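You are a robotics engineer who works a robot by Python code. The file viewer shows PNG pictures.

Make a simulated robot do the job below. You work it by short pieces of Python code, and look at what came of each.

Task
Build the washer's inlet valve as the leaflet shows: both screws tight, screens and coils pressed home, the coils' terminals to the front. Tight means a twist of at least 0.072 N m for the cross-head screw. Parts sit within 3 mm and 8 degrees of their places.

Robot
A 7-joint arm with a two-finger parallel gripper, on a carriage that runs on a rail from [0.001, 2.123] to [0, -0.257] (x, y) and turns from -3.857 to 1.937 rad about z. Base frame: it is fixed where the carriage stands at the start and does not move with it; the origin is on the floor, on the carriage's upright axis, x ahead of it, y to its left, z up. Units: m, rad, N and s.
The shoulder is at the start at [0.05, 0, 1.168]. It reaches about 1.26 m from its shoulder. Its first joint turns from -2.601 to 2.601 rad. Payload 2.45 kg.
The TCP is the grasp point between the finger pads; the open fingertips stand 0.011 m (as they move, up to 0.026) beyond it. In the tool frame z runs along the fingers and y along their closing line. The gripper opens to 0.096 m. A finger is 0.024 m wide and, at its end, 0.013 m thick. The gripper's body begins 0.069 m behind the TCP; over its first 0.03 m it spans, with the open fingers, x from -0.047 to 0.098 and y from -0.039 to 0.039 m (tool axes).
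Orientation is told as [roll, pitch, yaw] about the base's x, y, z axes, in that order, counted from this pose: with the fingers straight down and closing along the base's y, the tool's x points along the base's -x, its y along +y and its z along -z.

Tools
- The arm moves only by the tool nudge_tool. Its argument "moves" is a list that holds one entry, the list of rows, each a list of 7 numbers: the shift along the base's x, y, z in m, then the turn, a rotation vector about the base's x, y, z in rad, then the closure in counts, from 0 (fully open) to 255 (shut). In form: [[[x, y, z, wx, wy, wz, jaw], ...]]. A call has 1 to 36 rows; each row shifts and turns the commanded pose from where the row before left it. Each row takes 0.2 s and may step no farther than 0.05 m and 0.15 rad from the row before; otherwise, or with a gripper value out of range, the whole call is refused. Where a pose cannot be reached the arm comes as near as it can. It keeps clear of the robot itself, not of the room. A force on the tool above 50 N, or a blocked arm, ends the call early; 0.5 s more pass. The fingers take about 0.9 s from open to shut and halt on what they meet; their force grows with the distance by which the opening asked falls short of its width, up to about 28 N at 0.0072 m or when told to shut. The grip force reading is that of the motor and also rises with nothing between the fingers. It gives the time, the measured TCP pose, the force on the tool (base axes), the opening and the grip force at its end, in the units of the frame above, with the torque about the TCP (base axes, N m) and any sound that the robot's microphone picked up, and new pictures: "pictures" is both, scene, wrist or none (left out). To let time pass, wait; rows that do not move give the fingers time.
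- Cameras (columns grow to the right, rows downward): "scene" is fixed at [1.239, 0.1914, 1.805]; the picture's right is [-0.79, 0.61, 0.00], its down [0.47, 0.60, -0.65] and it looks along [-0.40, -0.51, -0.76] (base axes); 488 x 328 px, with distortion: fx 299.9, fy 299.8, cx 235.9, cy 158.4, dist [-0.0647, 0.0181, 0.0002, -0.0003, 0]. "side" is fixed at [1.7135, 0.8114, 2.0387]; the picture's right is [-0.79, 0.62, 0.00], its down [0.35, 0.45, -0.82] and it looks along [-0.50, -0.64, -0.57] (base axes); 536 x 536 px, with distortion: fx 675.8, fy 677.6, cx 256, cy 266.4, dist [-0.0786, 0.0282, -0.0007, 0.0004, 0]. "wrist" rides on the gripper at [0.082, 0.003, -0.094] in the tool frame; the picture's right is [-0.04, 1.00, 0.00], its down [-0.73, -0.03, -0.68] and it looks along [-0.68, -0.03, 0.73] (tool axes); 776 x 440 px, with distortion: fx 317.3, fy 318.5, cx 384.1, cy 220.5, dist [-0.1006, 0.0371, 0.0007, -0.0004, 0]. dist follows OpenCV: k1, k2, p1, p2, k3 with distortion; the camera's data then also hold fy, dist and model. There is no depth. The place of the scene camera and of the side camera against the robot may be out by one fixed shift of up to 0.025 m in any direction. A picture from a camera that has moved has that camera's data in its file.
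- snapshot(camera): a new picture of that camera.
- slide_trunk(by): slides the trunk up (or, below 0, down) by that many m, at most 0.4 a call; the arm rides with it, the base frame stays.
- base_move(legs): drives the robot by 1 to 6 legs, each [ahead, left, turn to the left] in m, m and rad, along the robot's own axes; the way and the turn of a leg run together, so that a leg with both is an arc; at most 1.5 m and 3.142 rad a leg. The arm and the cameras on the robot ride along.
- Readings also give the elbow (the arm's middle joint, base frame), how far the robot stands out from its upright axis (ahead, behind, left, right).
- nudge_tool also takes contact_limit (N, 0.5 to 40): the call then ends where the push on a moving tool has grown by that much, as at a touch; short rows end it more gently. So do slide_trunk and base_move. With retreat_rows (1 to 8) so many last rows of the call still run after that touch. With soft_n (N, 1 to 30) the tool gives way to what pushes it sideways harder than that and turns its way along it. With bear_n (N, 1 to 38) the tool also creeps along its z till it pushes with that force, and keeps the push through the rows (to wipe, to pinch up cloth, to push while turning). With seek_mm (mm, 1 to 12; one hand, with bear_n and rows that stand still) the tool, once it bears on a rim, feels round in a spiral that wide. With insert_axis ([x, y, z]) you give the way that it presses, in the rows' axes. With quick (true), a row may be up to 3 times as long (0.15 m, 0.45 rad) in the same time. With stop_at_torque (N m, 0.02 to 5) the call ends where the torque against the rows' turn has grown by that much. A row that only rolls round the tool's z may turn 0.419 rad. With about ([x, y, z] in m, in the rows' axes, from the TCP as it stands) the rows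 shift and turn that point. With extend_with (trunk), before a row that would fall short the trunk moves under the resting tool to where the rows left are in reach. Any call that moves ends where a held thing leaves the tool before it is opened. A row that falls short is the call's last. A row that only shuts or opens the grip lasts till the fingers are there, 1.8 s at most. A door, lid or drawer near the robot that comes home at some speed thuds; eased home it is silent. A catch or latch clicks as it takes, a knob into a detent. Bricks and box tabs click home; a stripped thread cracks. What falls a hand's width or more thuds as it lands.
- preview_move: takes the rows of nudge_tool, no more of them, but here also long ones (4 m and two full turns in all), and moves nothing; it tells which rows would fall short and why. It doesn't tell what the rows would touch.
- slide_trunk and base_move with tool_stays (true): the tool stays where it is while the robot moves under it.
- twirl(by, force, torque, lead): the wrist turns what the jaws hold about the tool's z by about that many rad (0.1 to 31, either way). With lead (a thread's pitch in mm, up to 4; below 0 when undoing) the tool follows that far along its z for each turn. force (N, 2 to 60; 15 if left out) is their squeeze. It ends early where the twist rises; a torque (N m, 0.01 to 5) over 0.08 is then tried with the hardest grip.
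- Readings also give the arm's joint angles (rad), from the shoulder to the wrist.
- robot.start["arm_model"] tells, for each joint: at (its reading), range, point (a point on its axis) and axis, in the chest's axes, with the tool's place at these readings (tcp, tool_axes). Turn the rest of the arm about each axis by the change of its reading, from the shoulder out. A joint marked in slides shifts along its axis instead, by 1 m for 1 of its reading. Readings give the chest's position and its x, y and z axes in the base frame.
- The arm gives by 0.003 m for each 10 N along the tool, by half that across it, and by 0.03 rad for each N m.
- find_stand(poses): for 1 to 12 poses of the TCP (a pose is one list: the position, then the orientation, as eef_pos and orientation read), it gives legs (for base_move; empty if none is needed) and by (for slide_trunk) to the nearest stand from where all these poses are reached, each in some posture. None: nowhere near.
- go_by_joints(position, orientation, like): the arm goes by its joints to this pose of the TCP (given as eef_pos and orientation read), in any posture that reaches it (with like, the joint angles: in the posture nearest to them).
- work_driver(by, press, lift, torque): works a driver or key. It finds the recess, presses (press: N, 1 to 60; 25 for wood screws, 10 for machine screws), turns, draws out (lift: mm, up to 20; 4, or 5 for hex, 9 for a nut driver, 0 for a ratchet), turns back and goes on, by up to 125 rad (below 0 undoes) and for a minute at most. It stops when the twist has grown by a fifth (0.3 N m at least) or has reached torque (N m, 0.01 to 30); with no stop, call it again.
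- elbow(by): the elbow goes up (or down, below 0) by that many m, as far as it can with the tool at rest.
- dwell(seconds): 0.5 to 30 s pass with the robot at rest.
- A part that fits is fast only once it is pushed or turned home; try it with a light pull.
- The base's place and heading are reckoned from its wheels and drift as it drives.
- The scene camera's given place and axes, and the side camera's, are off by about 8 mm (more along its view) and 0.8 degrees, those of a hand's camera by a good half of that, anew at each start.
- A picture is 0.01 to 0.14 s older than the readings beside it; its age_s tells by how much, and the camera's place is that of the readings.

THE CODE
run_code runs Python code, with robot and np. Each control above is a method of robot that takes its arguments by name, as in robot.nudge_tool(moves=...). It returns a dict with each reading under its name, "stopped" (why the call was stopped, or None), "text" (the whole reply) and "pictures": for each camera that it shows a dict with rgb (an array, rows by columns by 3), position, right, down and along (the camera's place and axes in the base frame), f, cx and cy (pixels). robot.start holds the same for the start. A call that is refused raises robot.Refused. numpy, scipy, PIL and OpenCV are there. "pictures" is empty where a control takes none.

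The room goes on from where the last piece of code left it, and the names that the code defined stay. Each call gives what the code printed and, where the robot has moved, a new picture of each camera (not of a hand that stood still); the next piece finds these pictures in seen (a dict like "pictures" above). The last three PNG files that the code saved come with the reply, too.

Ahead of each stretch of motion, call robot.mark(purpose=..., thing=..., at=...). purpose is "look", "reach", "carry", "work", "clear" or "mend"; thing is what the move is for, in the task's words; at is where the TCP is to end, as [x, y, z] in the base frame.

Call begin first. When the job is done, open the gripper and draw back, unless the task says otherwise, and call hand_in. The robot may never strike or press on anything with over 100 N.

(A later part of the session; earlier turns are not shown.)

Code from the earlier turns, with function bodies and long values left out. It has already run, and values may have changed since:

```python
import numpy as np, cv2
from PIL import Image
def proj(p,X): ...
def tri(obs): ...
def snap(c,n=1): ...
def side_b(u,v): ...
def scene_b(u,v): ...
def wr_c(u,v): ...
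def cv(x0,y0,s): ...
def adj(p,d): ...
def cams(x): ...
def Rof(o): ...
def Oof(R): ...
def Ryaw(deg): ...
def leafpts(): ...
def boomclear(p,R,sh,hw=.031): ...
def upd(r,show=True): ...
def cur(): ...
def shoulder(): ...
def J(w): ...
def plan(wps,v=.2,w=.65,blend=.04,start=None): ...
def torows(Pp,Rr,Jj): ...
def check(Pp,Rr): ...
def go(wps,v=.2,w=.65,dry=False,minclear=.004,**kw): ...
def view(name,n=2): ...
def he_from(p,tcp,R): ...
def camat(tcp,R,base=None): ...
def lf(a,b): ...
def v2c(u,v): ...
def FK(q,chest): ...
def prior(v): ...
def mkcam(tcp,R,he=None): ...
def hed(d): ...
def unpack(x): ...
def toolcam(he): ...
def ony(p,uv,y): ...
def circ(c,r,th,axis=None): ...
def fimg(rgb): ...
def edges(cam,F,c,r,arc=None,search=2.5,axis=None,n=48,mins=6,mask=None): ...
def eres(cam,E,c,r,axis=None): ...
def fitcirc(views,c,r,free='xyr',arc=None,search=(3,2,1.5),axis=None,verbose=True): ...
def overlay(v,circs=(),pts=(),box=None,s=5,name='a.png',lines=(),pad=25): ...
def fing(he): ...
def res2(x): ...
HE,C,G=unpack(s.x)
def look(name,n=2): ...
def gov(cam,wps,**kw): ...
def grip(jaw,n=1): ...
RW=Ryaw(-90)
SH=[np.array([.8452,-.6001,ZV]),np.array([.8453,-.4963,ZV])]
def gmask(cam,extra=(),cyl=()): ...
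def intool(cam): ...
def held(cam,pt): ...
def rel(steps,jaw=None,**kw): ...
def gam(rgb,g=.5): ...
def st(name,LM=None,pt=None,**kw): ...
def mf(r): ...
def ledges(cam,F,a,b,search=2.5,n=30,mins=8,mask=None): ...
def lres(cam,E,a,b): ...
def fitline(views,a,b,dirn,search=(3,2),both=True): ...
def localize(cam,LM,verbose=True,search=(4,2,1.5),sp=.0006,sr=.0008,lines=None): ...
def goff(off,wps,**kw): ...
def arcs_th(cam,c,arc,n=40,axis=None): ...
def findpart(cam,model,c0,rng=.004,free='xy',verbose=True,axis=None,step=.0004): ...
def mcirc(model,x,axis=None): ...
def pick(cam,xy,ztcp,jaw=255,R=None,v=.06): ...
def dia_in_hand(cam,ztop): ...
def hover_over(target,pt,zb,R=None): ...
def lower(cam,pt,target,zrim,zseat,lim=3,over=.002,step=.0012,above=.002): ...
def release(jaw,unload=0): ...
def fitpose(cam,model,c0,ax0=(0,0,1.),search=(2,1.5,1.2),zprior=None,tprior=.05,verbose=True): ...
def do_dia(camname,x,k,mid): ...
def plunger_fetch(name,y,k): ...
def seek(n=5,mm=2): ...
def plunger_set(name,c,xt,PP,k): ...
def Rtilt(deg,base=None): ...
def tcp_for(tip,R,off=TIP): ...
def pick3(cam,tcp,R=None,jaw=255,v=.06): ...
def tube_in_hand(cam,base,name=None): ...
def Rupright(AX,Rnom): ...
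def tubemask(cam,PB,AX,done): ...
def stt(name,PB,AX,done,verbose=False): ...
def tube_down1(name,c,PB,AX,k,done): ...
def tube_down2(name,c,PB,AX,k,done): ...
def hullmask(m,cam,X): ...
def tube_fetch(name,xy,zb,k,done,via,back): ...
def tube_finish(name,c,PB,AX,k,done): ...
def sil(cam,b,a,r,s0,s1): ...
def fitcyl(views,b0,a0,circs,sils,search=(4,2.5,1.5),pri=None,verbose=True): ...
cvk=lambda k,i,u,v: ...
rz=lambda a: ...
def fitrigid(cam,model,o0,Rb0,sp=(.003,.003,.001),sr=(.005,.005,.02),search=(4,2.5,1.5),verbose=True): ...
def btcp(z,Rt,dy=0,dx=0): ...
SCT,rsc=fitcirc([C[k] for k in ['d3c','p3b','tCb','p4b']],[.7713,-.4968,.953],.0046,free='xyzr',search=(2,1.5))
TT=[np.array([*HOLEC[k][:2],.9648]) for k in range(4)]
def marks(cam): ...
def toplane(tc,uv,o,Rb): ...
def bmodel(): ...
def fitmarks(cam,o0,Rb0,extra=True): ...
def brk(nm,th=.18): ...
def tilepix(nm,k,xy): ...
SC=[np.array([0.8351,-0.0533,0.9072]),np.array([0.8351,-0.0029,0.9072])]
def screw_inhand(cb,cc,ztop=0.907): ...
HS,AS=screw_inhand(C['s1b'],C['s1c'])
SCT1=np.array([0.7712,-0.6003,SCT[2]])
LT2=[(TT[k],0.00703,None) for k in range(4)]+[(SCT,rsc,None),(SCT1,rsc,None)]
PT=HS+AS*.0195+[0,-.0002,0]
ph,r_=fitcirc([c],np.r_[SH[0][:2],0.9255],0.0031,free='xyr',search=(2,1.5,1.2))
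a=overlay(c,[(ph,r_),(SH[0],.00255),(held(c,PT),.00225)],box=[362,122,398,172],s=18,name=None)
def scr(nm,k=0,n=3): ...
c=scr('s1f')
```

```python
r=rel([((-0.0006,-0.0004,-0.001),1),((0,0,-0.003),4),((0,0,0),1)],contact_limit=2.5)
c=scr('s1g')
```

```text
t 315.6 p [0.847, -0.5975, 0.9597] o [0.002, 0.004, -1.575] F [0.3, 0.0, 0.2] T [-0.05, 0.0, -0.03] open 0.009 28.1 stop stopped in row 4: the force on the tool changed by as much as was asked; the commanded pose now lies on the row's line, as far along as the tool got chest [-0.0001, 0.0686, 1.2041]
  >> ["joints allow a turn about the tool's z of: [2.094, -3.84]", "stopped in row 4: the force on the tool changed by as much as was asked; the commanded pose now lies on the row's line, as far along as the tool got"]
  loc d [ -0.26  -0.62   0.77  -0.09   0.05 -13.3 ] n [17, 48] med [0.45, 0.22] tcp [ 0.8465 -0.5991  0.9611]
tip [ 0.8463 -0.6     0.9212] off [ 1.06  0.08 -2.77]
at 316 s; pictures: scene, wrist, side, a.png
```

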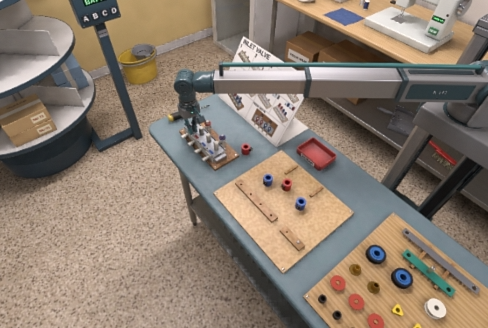

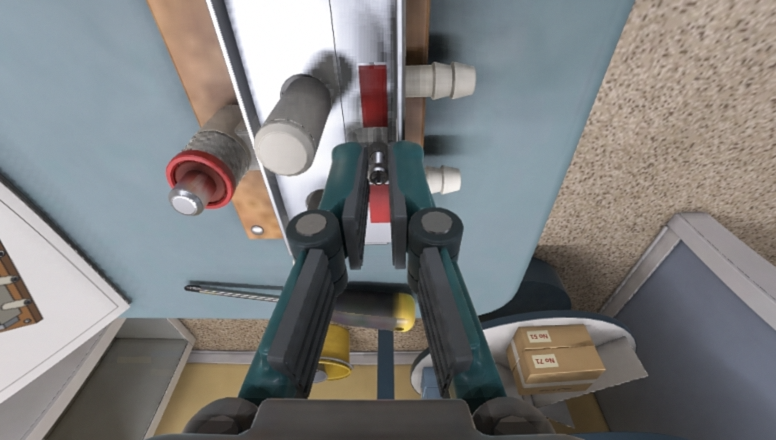

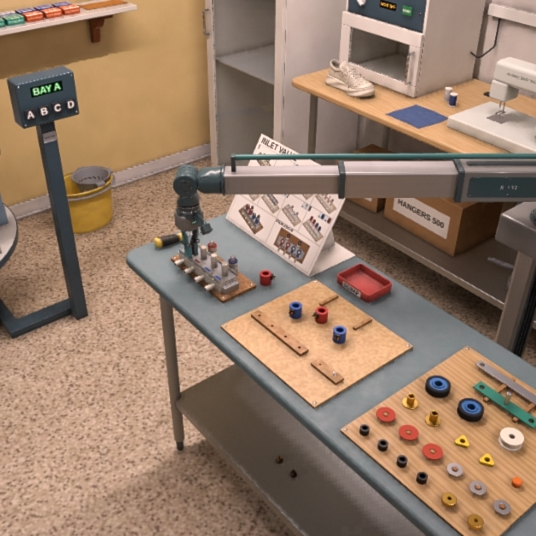

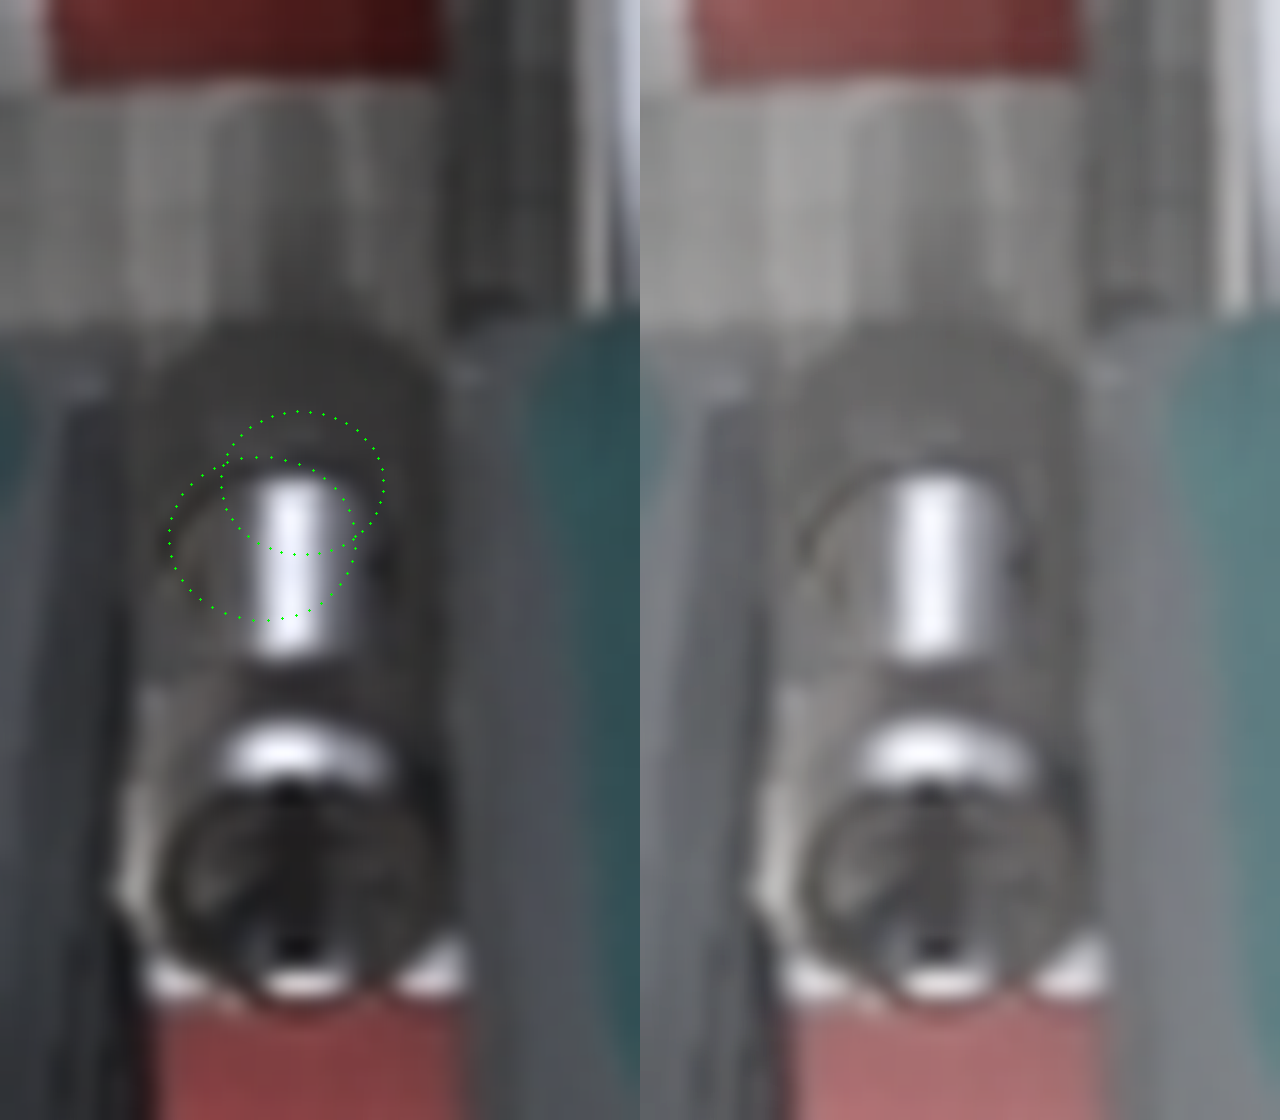

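```python
robot.mark(purpose='clear',thing='screw',at=[0.8465,-0.598,1.02])
r=rel([((0,0,0.0008),1)])
r=grip(J(0.02))
c=scr('s1h')
Image.fromarray(cv2.resize(c['rgb'][110:210,330:430],None,fx=12,fy=12,interpolation=cv2.INTER_LANCZOS4)).save('b.png')
```

```text
t 316.3 p [0.8469, -0.5975, 0.9604] o [0.002, 0.006, -1.575] F [-0.1, -0.2, 0.2] T [0.01, 0.04, -0.01] open 0.009 27.4 stop None chest [-0.0, 0.0685, 1.2041]
  >> ["joints allow a turn about the tool's z of: [2.094, -3.84]"]
t 317.0 p [0.8462, -0.5985, 0.9614] o [0.002, 0.006, -1.575] F [0.7, -0.7, -0.6] T [0.0, -0.03, 0.0] open 0.02 0.1 stop None chest [-0.0, 0.0685, 1.2042]
  >> ['mean force: [-0.08, 0.34, -0.12]', "joints allow a turn about the tool's z of: [2.094, -3.84]"]
  loc d [-0.99 -0.91 -0.5   0.06 -0.18 -4.53] n [22, 47] med [0.16, 0.21] tcp [ 0.8453 -0.5994  0.9609]
tip [ 0.8451 -0.6003  0.9211] off [-0.08 -0.25 -2.93]
at 317 s; pictures: scene, wrist, side, a.png, b.png
```

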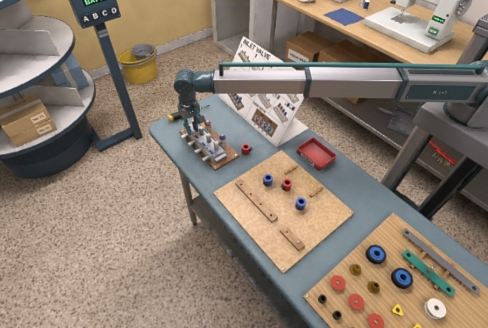

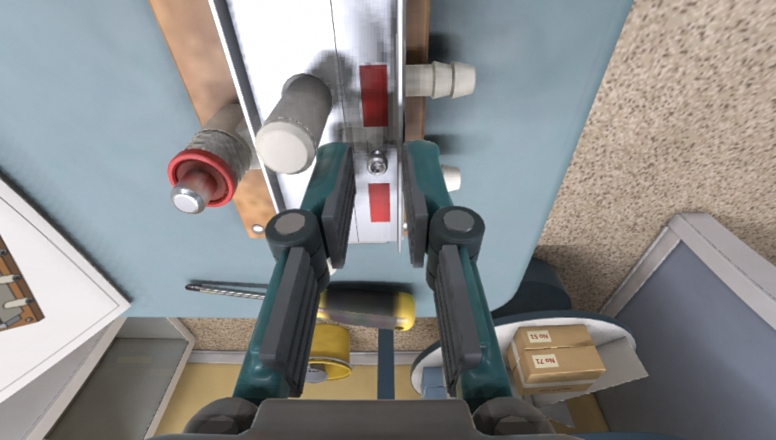

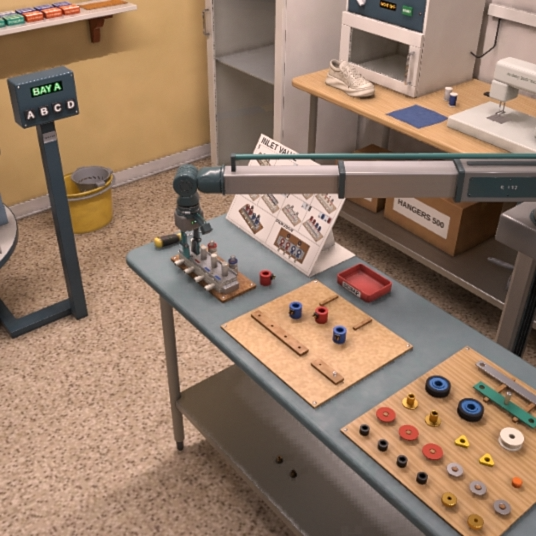

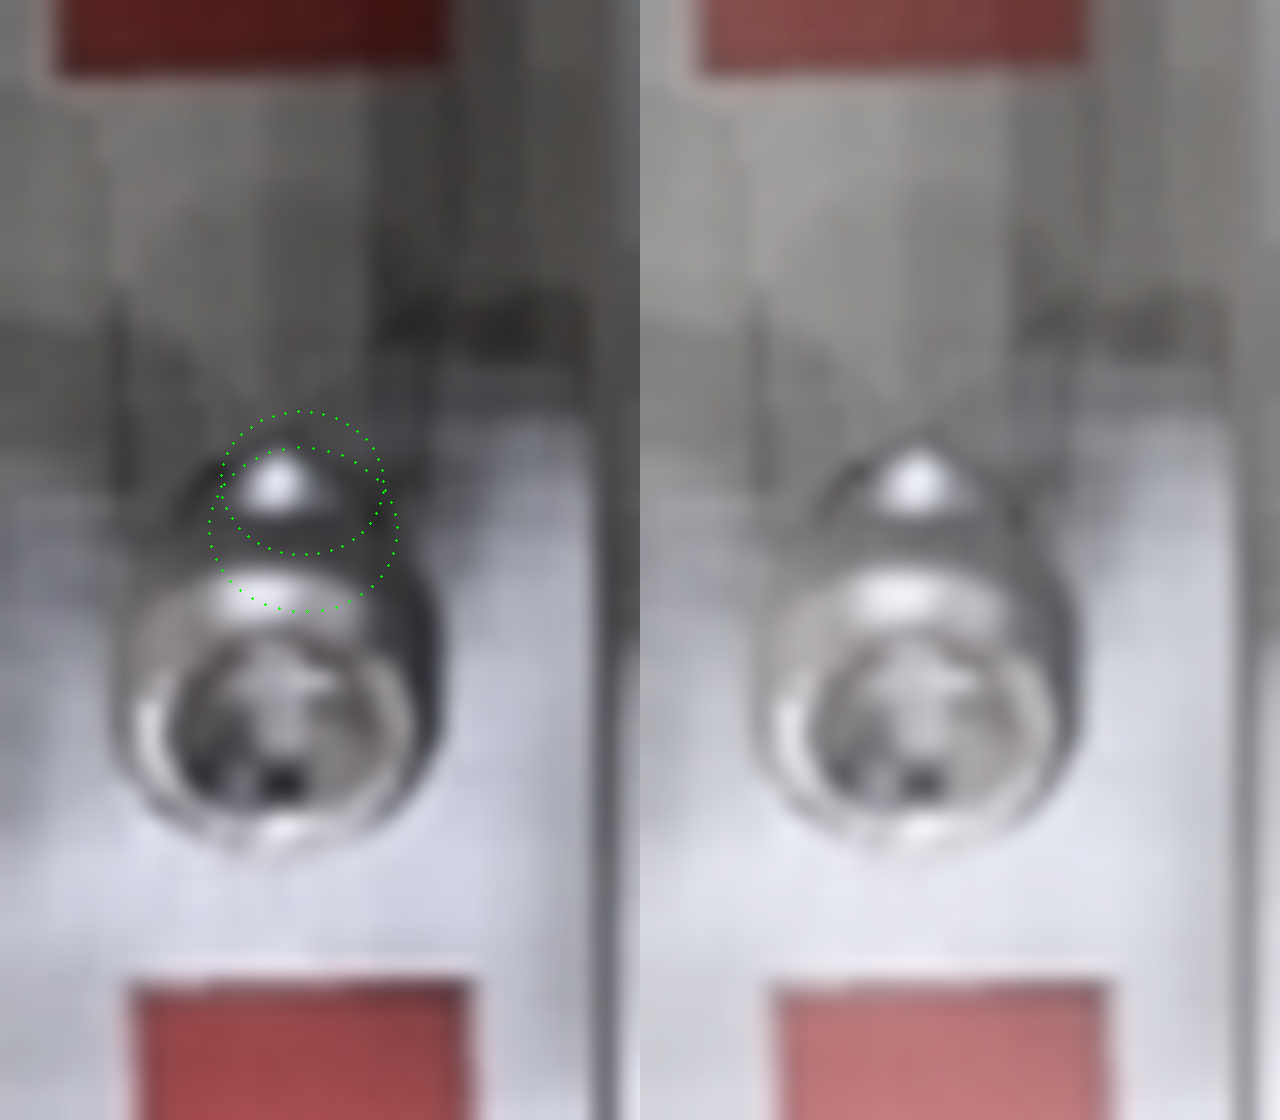

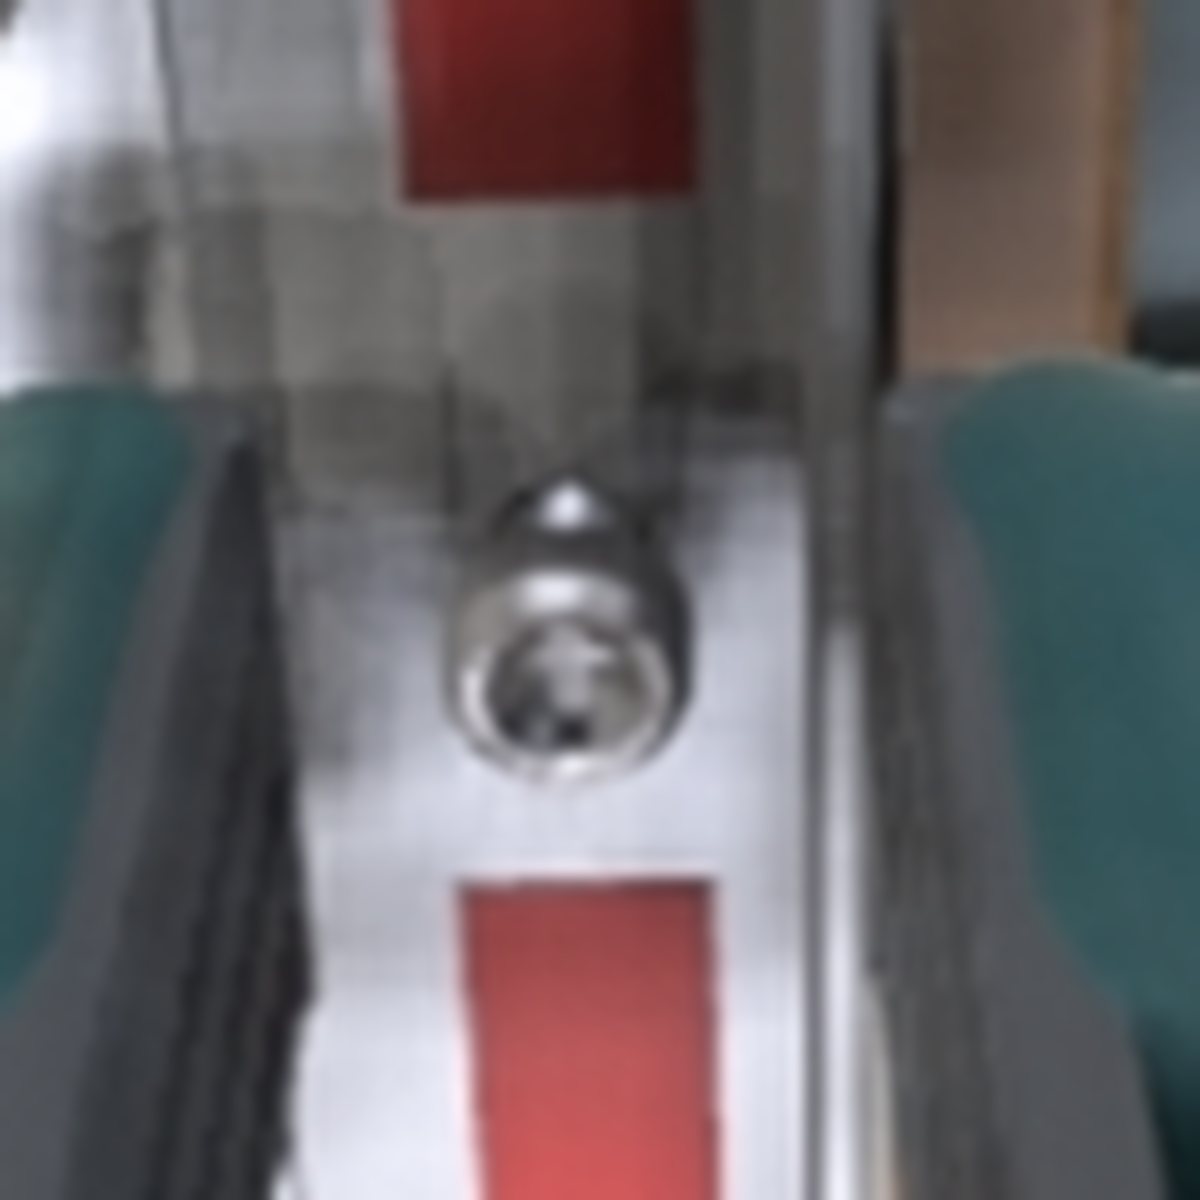

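```python
c=C['s1h']
for z in (0.933,0.934,0.935): fitcirc([c],np.array([0.8447,-0.6001,z]),0.0038,free='xyr',search=(2,1.5,1.2))
robot.mark(purpose='reach',thing='screw',at=[0.8351,-0.003,0.9277])
p,_=cur()
r=go([((p[0],p[1],1.005),RW,None,.12),((0.845,-0.54,1.015),RW,None),((0.8351,-0.07,0.99),RW,None),((0.8351,-0.0029,0.943),RW,None,.1)],v=.26)
c=look('s2')
p,r_=fitcirc([c],SC[1].copy(),0.0038,free='xyr',search=(3,2,1.5,1.2)); print(((p-c['tcp'])@c['R']).round(4))
overlay(c,[(p,.0038)],box=[330,100,440,210],s=10,name='b.png');
```

```text
numpy/_core/fromnumeric.py:3860: RuntimeWarning: Mean of empty slice.
  return _methods._mean(a, axis=axis, dtype=dtype,
numpy/_core/_methods.py:144: RuntimeWarning: invalid value encountered in scalar divide
  ret = ret.dtype.type(ret / rcount)
  circle [ 0.8447 -0.6001  0.933 ] d=7.60mm n 0 med nan
  circle [ 0.8447 -0.6001  0.934 ] d=7.60mm n 0 med nan
  circle [ 0.8447 -0.6001  0.935 ] d=7.60mm n 0 med nan
Traceback (most recent call last):
  File "code126", line 6, in <module>
    r=go([((p[0],p[1],1.005),RW,None,.12),((0.845,-0.54,1.015),RW,None),((0.8351,-0.07,0.99),RW,None),((0.8351,-0.0029,0.943),RW,None,.1)],v=.26)
  File "code8", line 46, in go
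    r=robot.nudge_tool(moves=[rows[i:i+36]],**kw); upd(r,show=(i+36>=len(rows) or r['stopped'] is not None))
Refused: row 6 steps farther than a row can; nothing moved
at 317 s; pictures: scene, wrist, side
```

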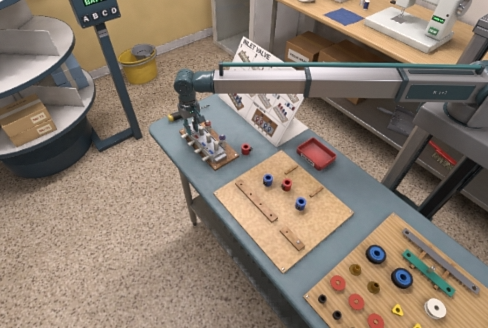

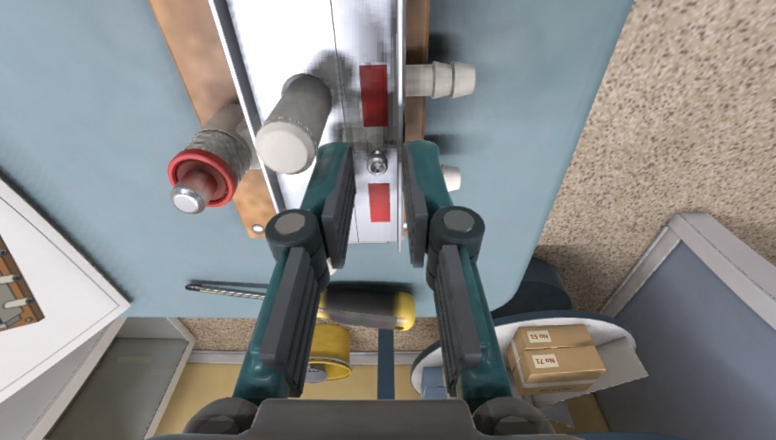

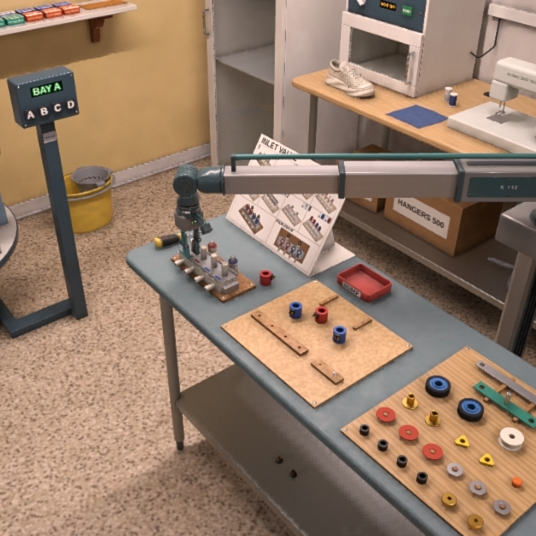

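```python
c=C['s1h']; c['mask']=None
for z in (0.933,0.934,0.935): fitcirc([c],np.array([0.8447,-0.6001,z]),0.0038,free='xyr',search=(2,1.5,1.2))
p,_=cur()
r=go([((p[0],p[1],1.01),RW,None,.12),((0.845,-0.54,1.018),RW,None),((0.8351,-0.07,0.99),RW,None),((0.8351,-0.0029,0.943),RW,None,.1)],v=.24)
c=look('s2')
p,r_=fitcirc([c],SC[1].copy(),0.0038,free='xyr',search=(3,2,1.5,1.2)); print(((p-c['tcp'])@c['R']).round(4))
overlay(c,[(p,.0038)],box=[330,100,440,210],s=10,name='b.png');
```

```text
circle [ 0.8452 -0.5997  0.933 ] d=7.76mm n 36 med 0.35
  circle [ 0.8448 -0.6005  0.934 ] d=7.39mm n 36 med 0.25
  circle [ 0.8449 -0.5998  0.935 ] d=7.32mm n 36 med 0.25
t 321.2 p [0.8329, -0.004, 0.9432] o [-0.004, -0.003, -1.568] F [-0.9, -0.8, 0.1] T [0.0, 0.01, 0.0] open 0.02 0.0 stop None chest [0.0001, 0.0686, 1.2042]
  >> ["joints allow a turn about the tool's z of: [1.396, -4.363]"]
  circle [ 0.8345 -0.0021  0.9072] d=6.47mm n 44 med 0.20
[0.0014 0.0007 0.0356]
b.png box [330, 100, 440, 210] s 10
at 321 s; pictures: scene, wrist, side, b.png
```

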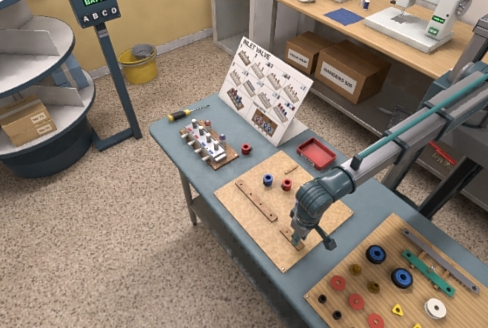

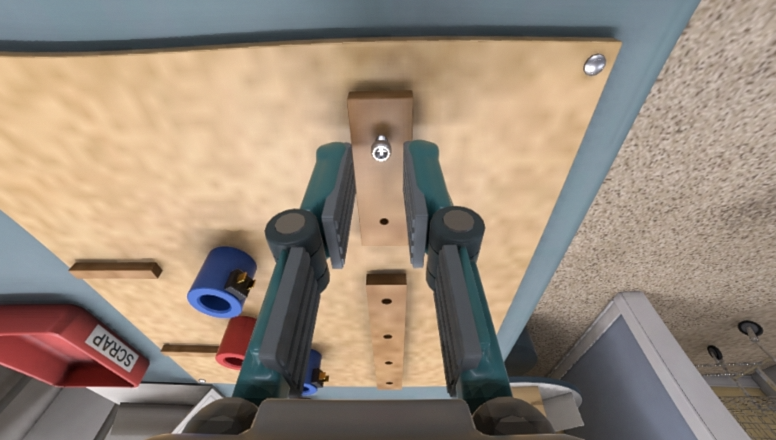

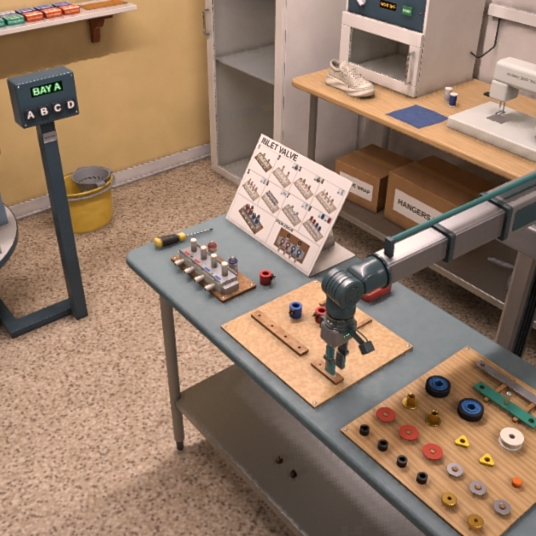

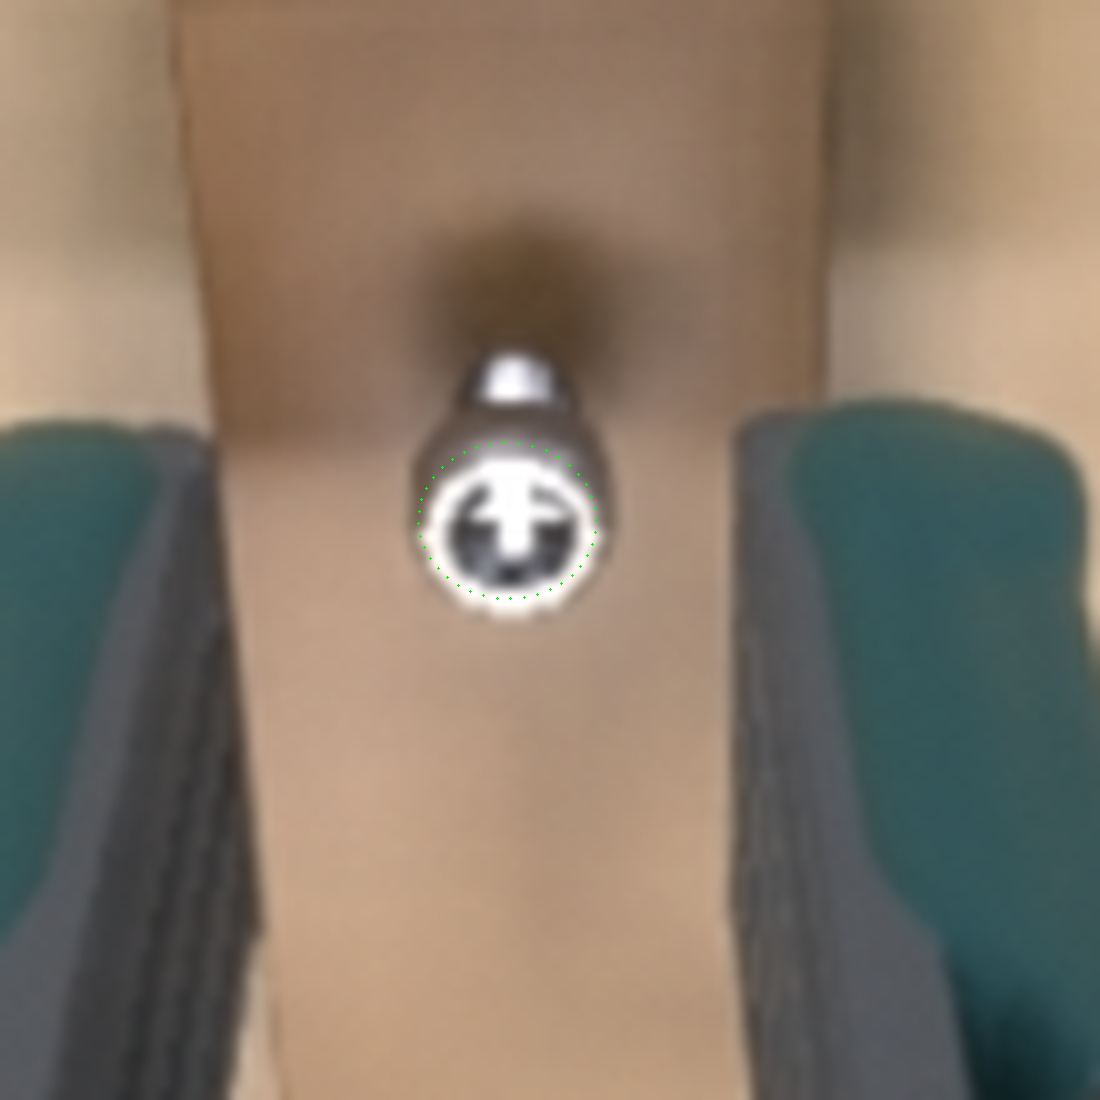

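```python
r=rel([((0.0009,0.0003,-0.008),1),((0,0,-0.005),1),((0,0,-0.0022),1),((0,0,0),1)])
c=look('s2a')
p,r_=fitcirc([c],np.array([0.8346,-0.0030,0.907]),0.0038,free='xy',search=(1.5,1.2)); print(((p-c['tcp'])@c['R']).round(4))
overlay(c,[(p,.0038)],box=[330,110,440,220],s=10,name='b.png');
```

```text
t 322.2 p [0.8347, -0.0035, 0.9265] o [-0.004, -0.001, -1.568] F [0.1, -0.2, -0.6] T [-0.01, -0.03, 0.0] open 0.02 0.2 stop None chest [-0.0, 0.0686, 1.2042]
  >> ["joints allow a turn about the tool's z of: [1.396, -4.363]"]
  circle [ 0.8345 -0.003   0.907 ] d=7.60mm n 46 med 0.17
[ 0.0003 -0.0004  0.0193]
b.png box [330, 110, 440, 220] s 10
at 322 s; pictures: scene, wrist, side, b.png
```

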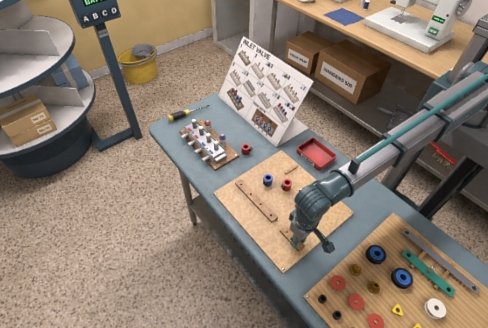

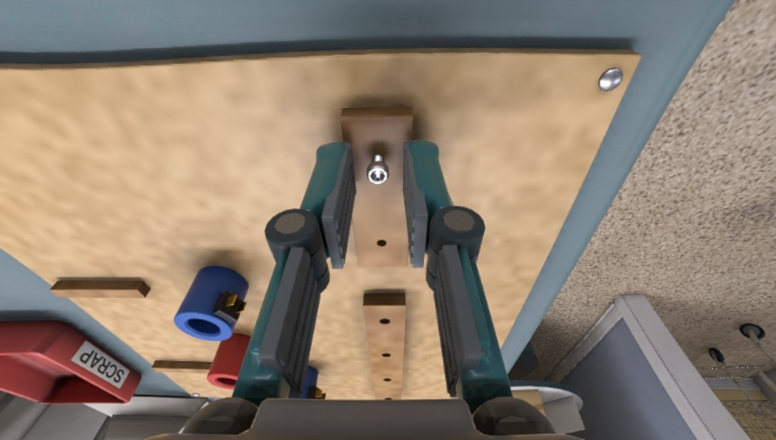

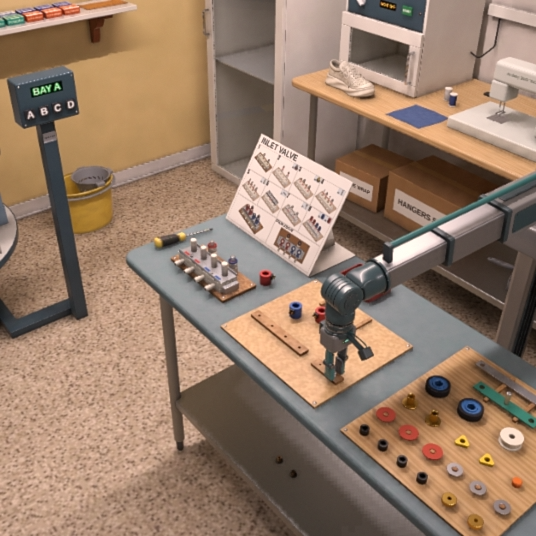

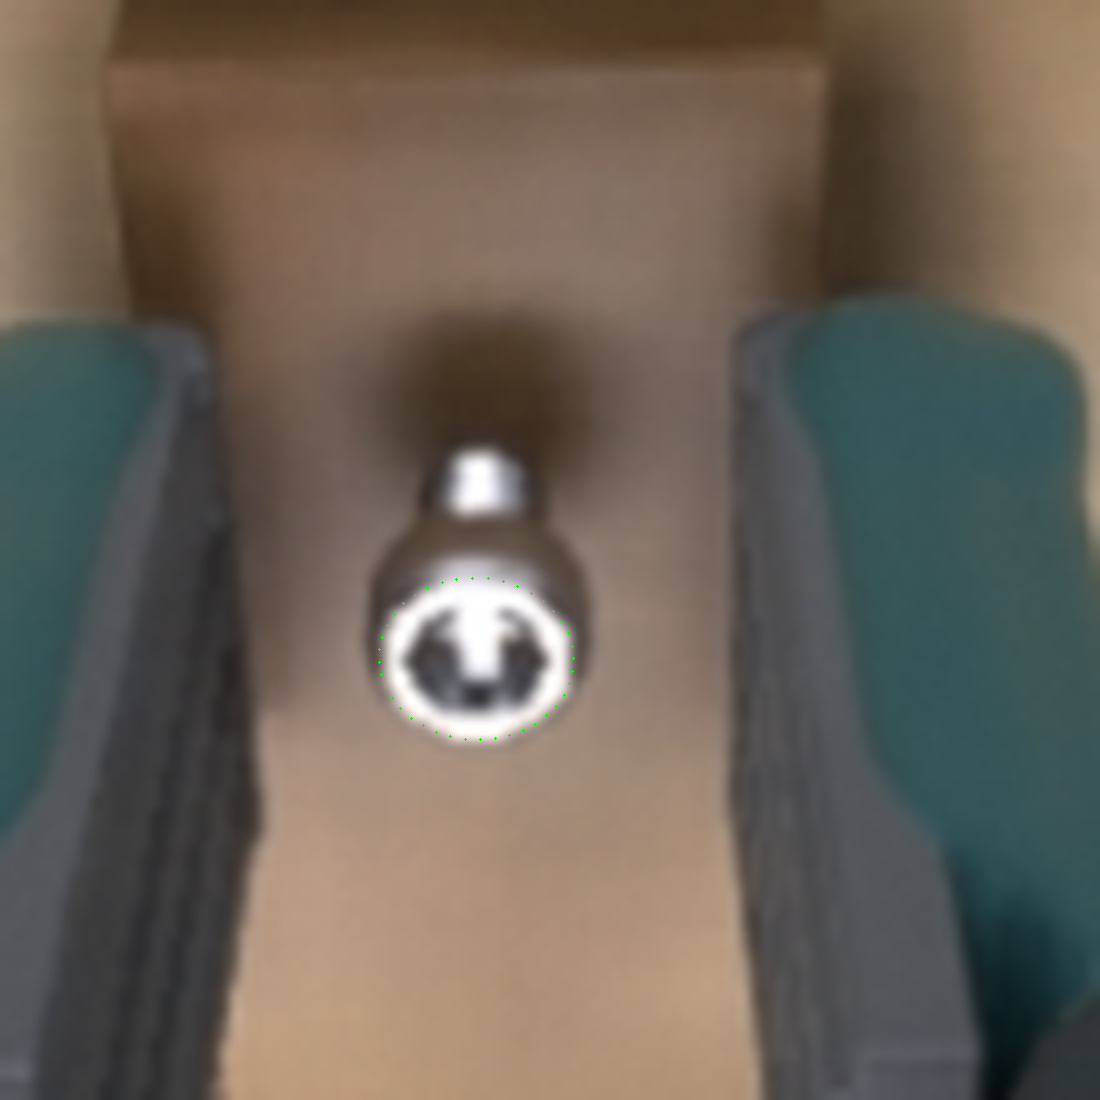

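```python
r=grip(255)
c=look('s2b')
robot.mark(purpose='carry',thing='screw',at=[0.8453,-0.4963,0.96])
p,_=cur()
HS,AS=screw_inhand(C['s2b'],C['s2b']); print(HS.round(4),AS.round(4))
PT=HS+AS*.0195+[0,-.0002,0]
tgt=hover_over(SH[1],PT,0.9255+.005); print(tgt)
wps=[((p[0],p[1],p[2]+.012),None,None,.04),((p[0],p[1],p[2]+.035),None,None,.12),((p[0],p[1]-.08,1.0),RW,None),((0.8452,-0.42,1.022),RW,None),((tgt[0],tgt[1],1.012),RW,None,.14),(tgt,RW,None,.08)]
r=go(wps,v=.24)
c=scr('s2d',k=1)
Image.fromarray(cv2.resize(c['rgb'][0:300,170:490],None,fx=4,fy=4,interpolation=cv2.INTER_LANCZOS4)).save('b.png')
```

```text
t 322.9 p [0.8348, -0.0036, 0.9264] o [-0.004, -0.001, -1.568] F [-0.1, -0.3, 0.1] T [0.02, 0.0, 0.0] open 0.0092 28.3 stop None chest [-0.0, 0.0685, 1.2042]
  >> ['mean force: [0.09, -0.05, -0.16]', "joints allow a turn about the tool's z of: [1.396, -4.363]"]
[-0.0001 -0.0001  0.0192] [0.0018 0.0041 1.    ]
[ 0.84554367 -0.49627571  0.96921398]
t 327.1 p [0.8471, -0.4951, 0.9696] o [0.002, 0.001, -1.575] F [-0.1, -0.6, -0.2] T [-0.02, 0.0, 0.0] open 0.0092 28.0 stop None chest [-0.0, 0.0685, 1.2042]
  >> ["joints allow a turn about the tool's z of: [1.92, -3.84]"]
  loc d [-0.68  0.24  1.06 -0.29  0.34  0.17] n [28, 48, 0] med [0.35, 0.18, None] tcp [ 0.8465 -0.4947  0.9708]
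tip [ 0.8463 -0.4946  0.9321] off [1.02 1.65 8.09]
at 327 s; pictures: scene, wrist, side, a.png, b.png
```

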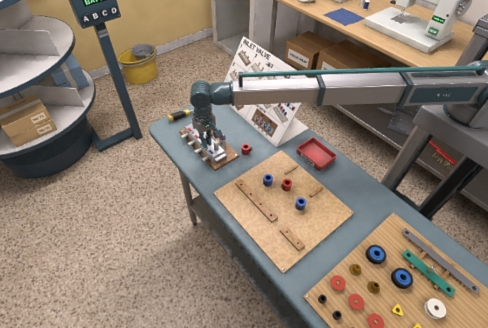

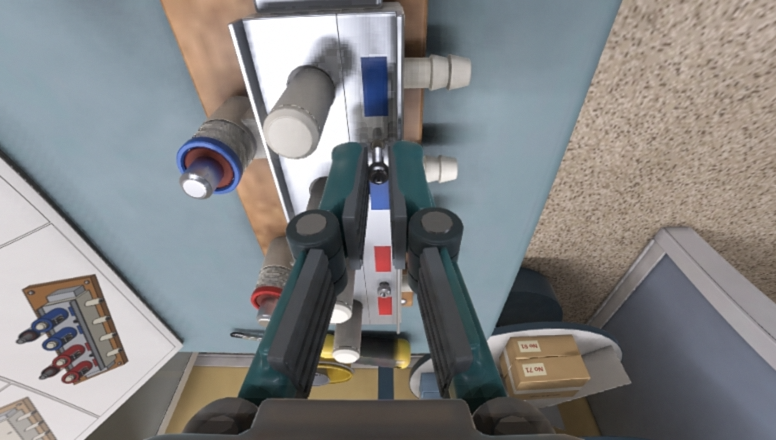

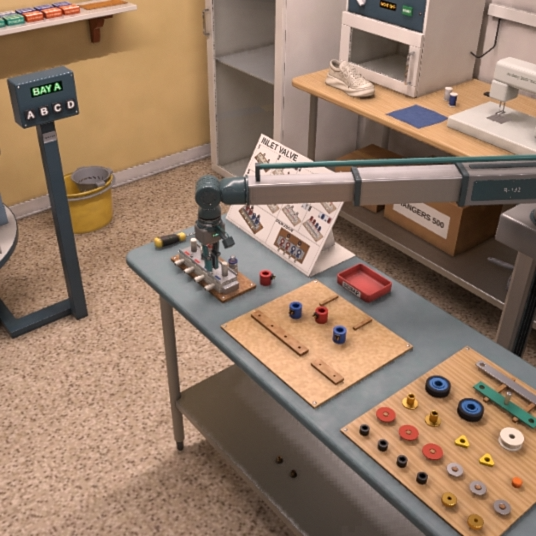

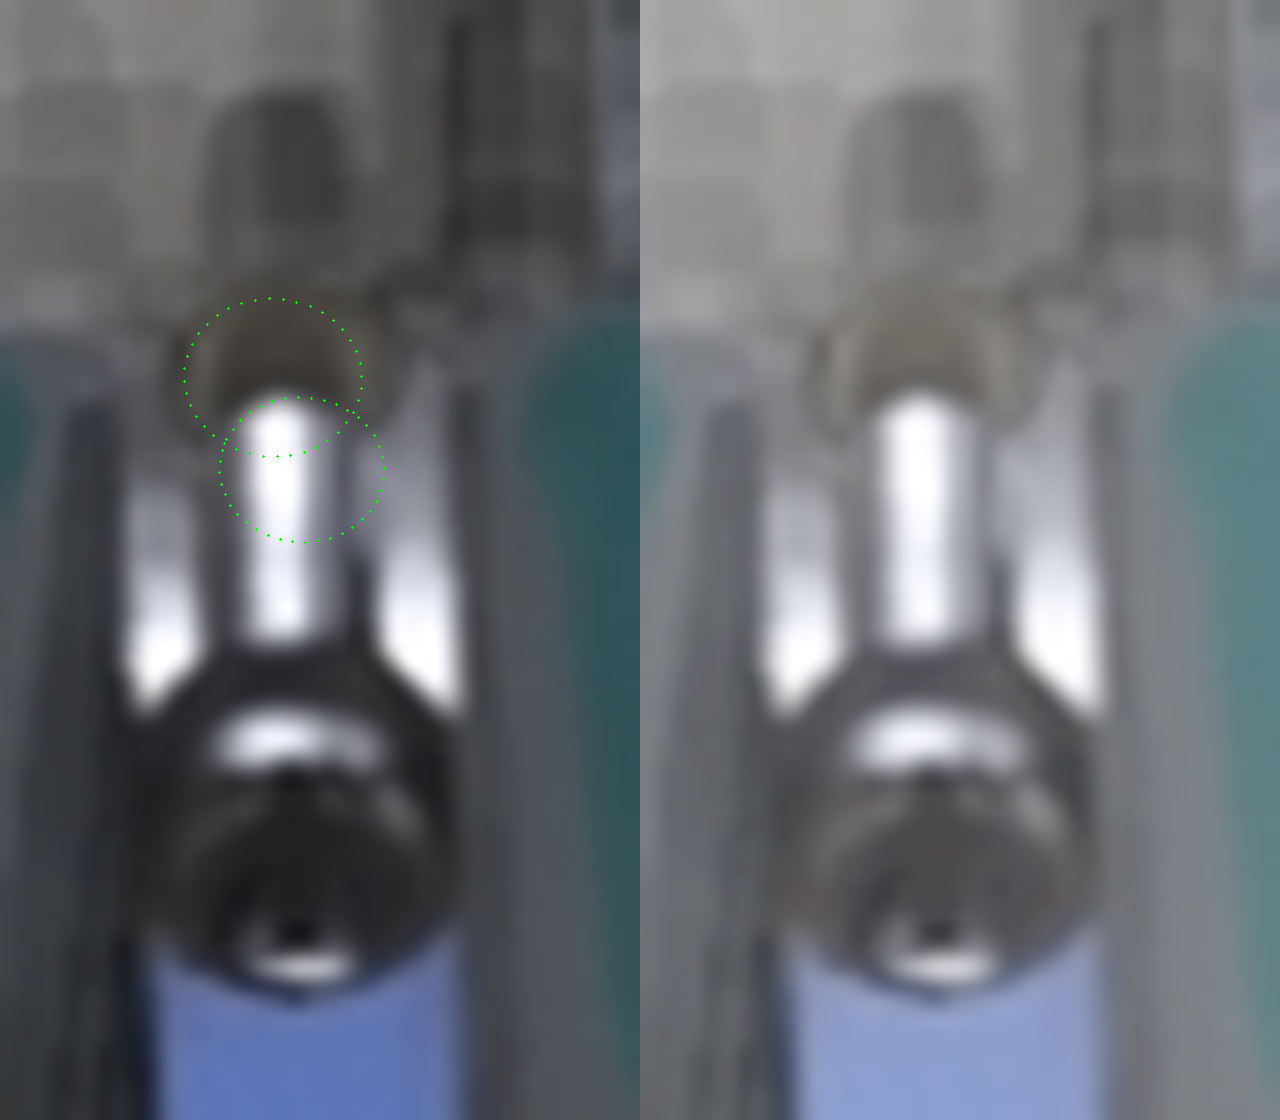

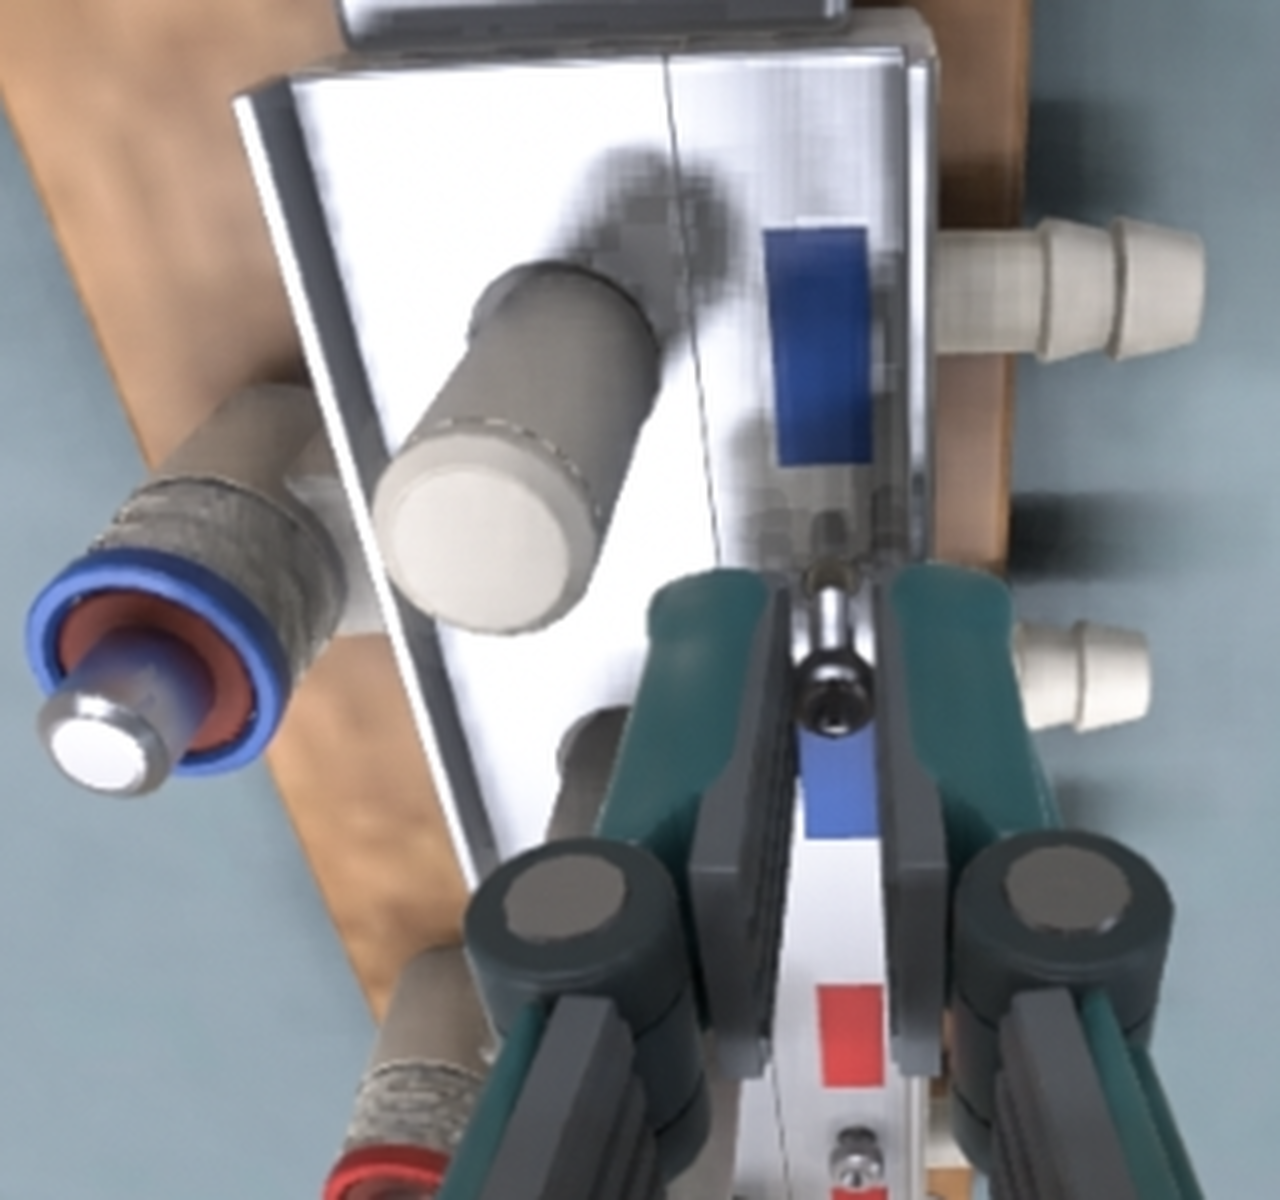

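```python
PT=PT+[0,-.0005,0]
r=rel([((-0.0003,-0.0016,-0.0025),1),((0,0,-0.0027),1),((0,0,0),1)])
c=scr('s2e',k=1)
```

```text
t 327.9 p [0.8446, -0.4966, 0.9657] o [0.002, 0.001, -1.575] F [-0.3, 0.7, 0.3] T [0.05, -0.03, 0.02] open 0.0092 27.5 stop None chest [-0.0001, 0.0686, 1.2042]
  >> ["joints allow a turn about the tool's z of: [1.92, -3.84]"]
  loc d [ 0.56  0.2  -0.1  -0.12  0.15  6.41] n [40, 47, 0] med [0.5, 0.12, None] tcp [ 0.8457 -0.4969  0.9653]
tip [ 0.845  -0.4969  0.9265] off [-0.3  -0.62  2.54]
at 328 s; pictures: scene, wrist, side, a.png
```

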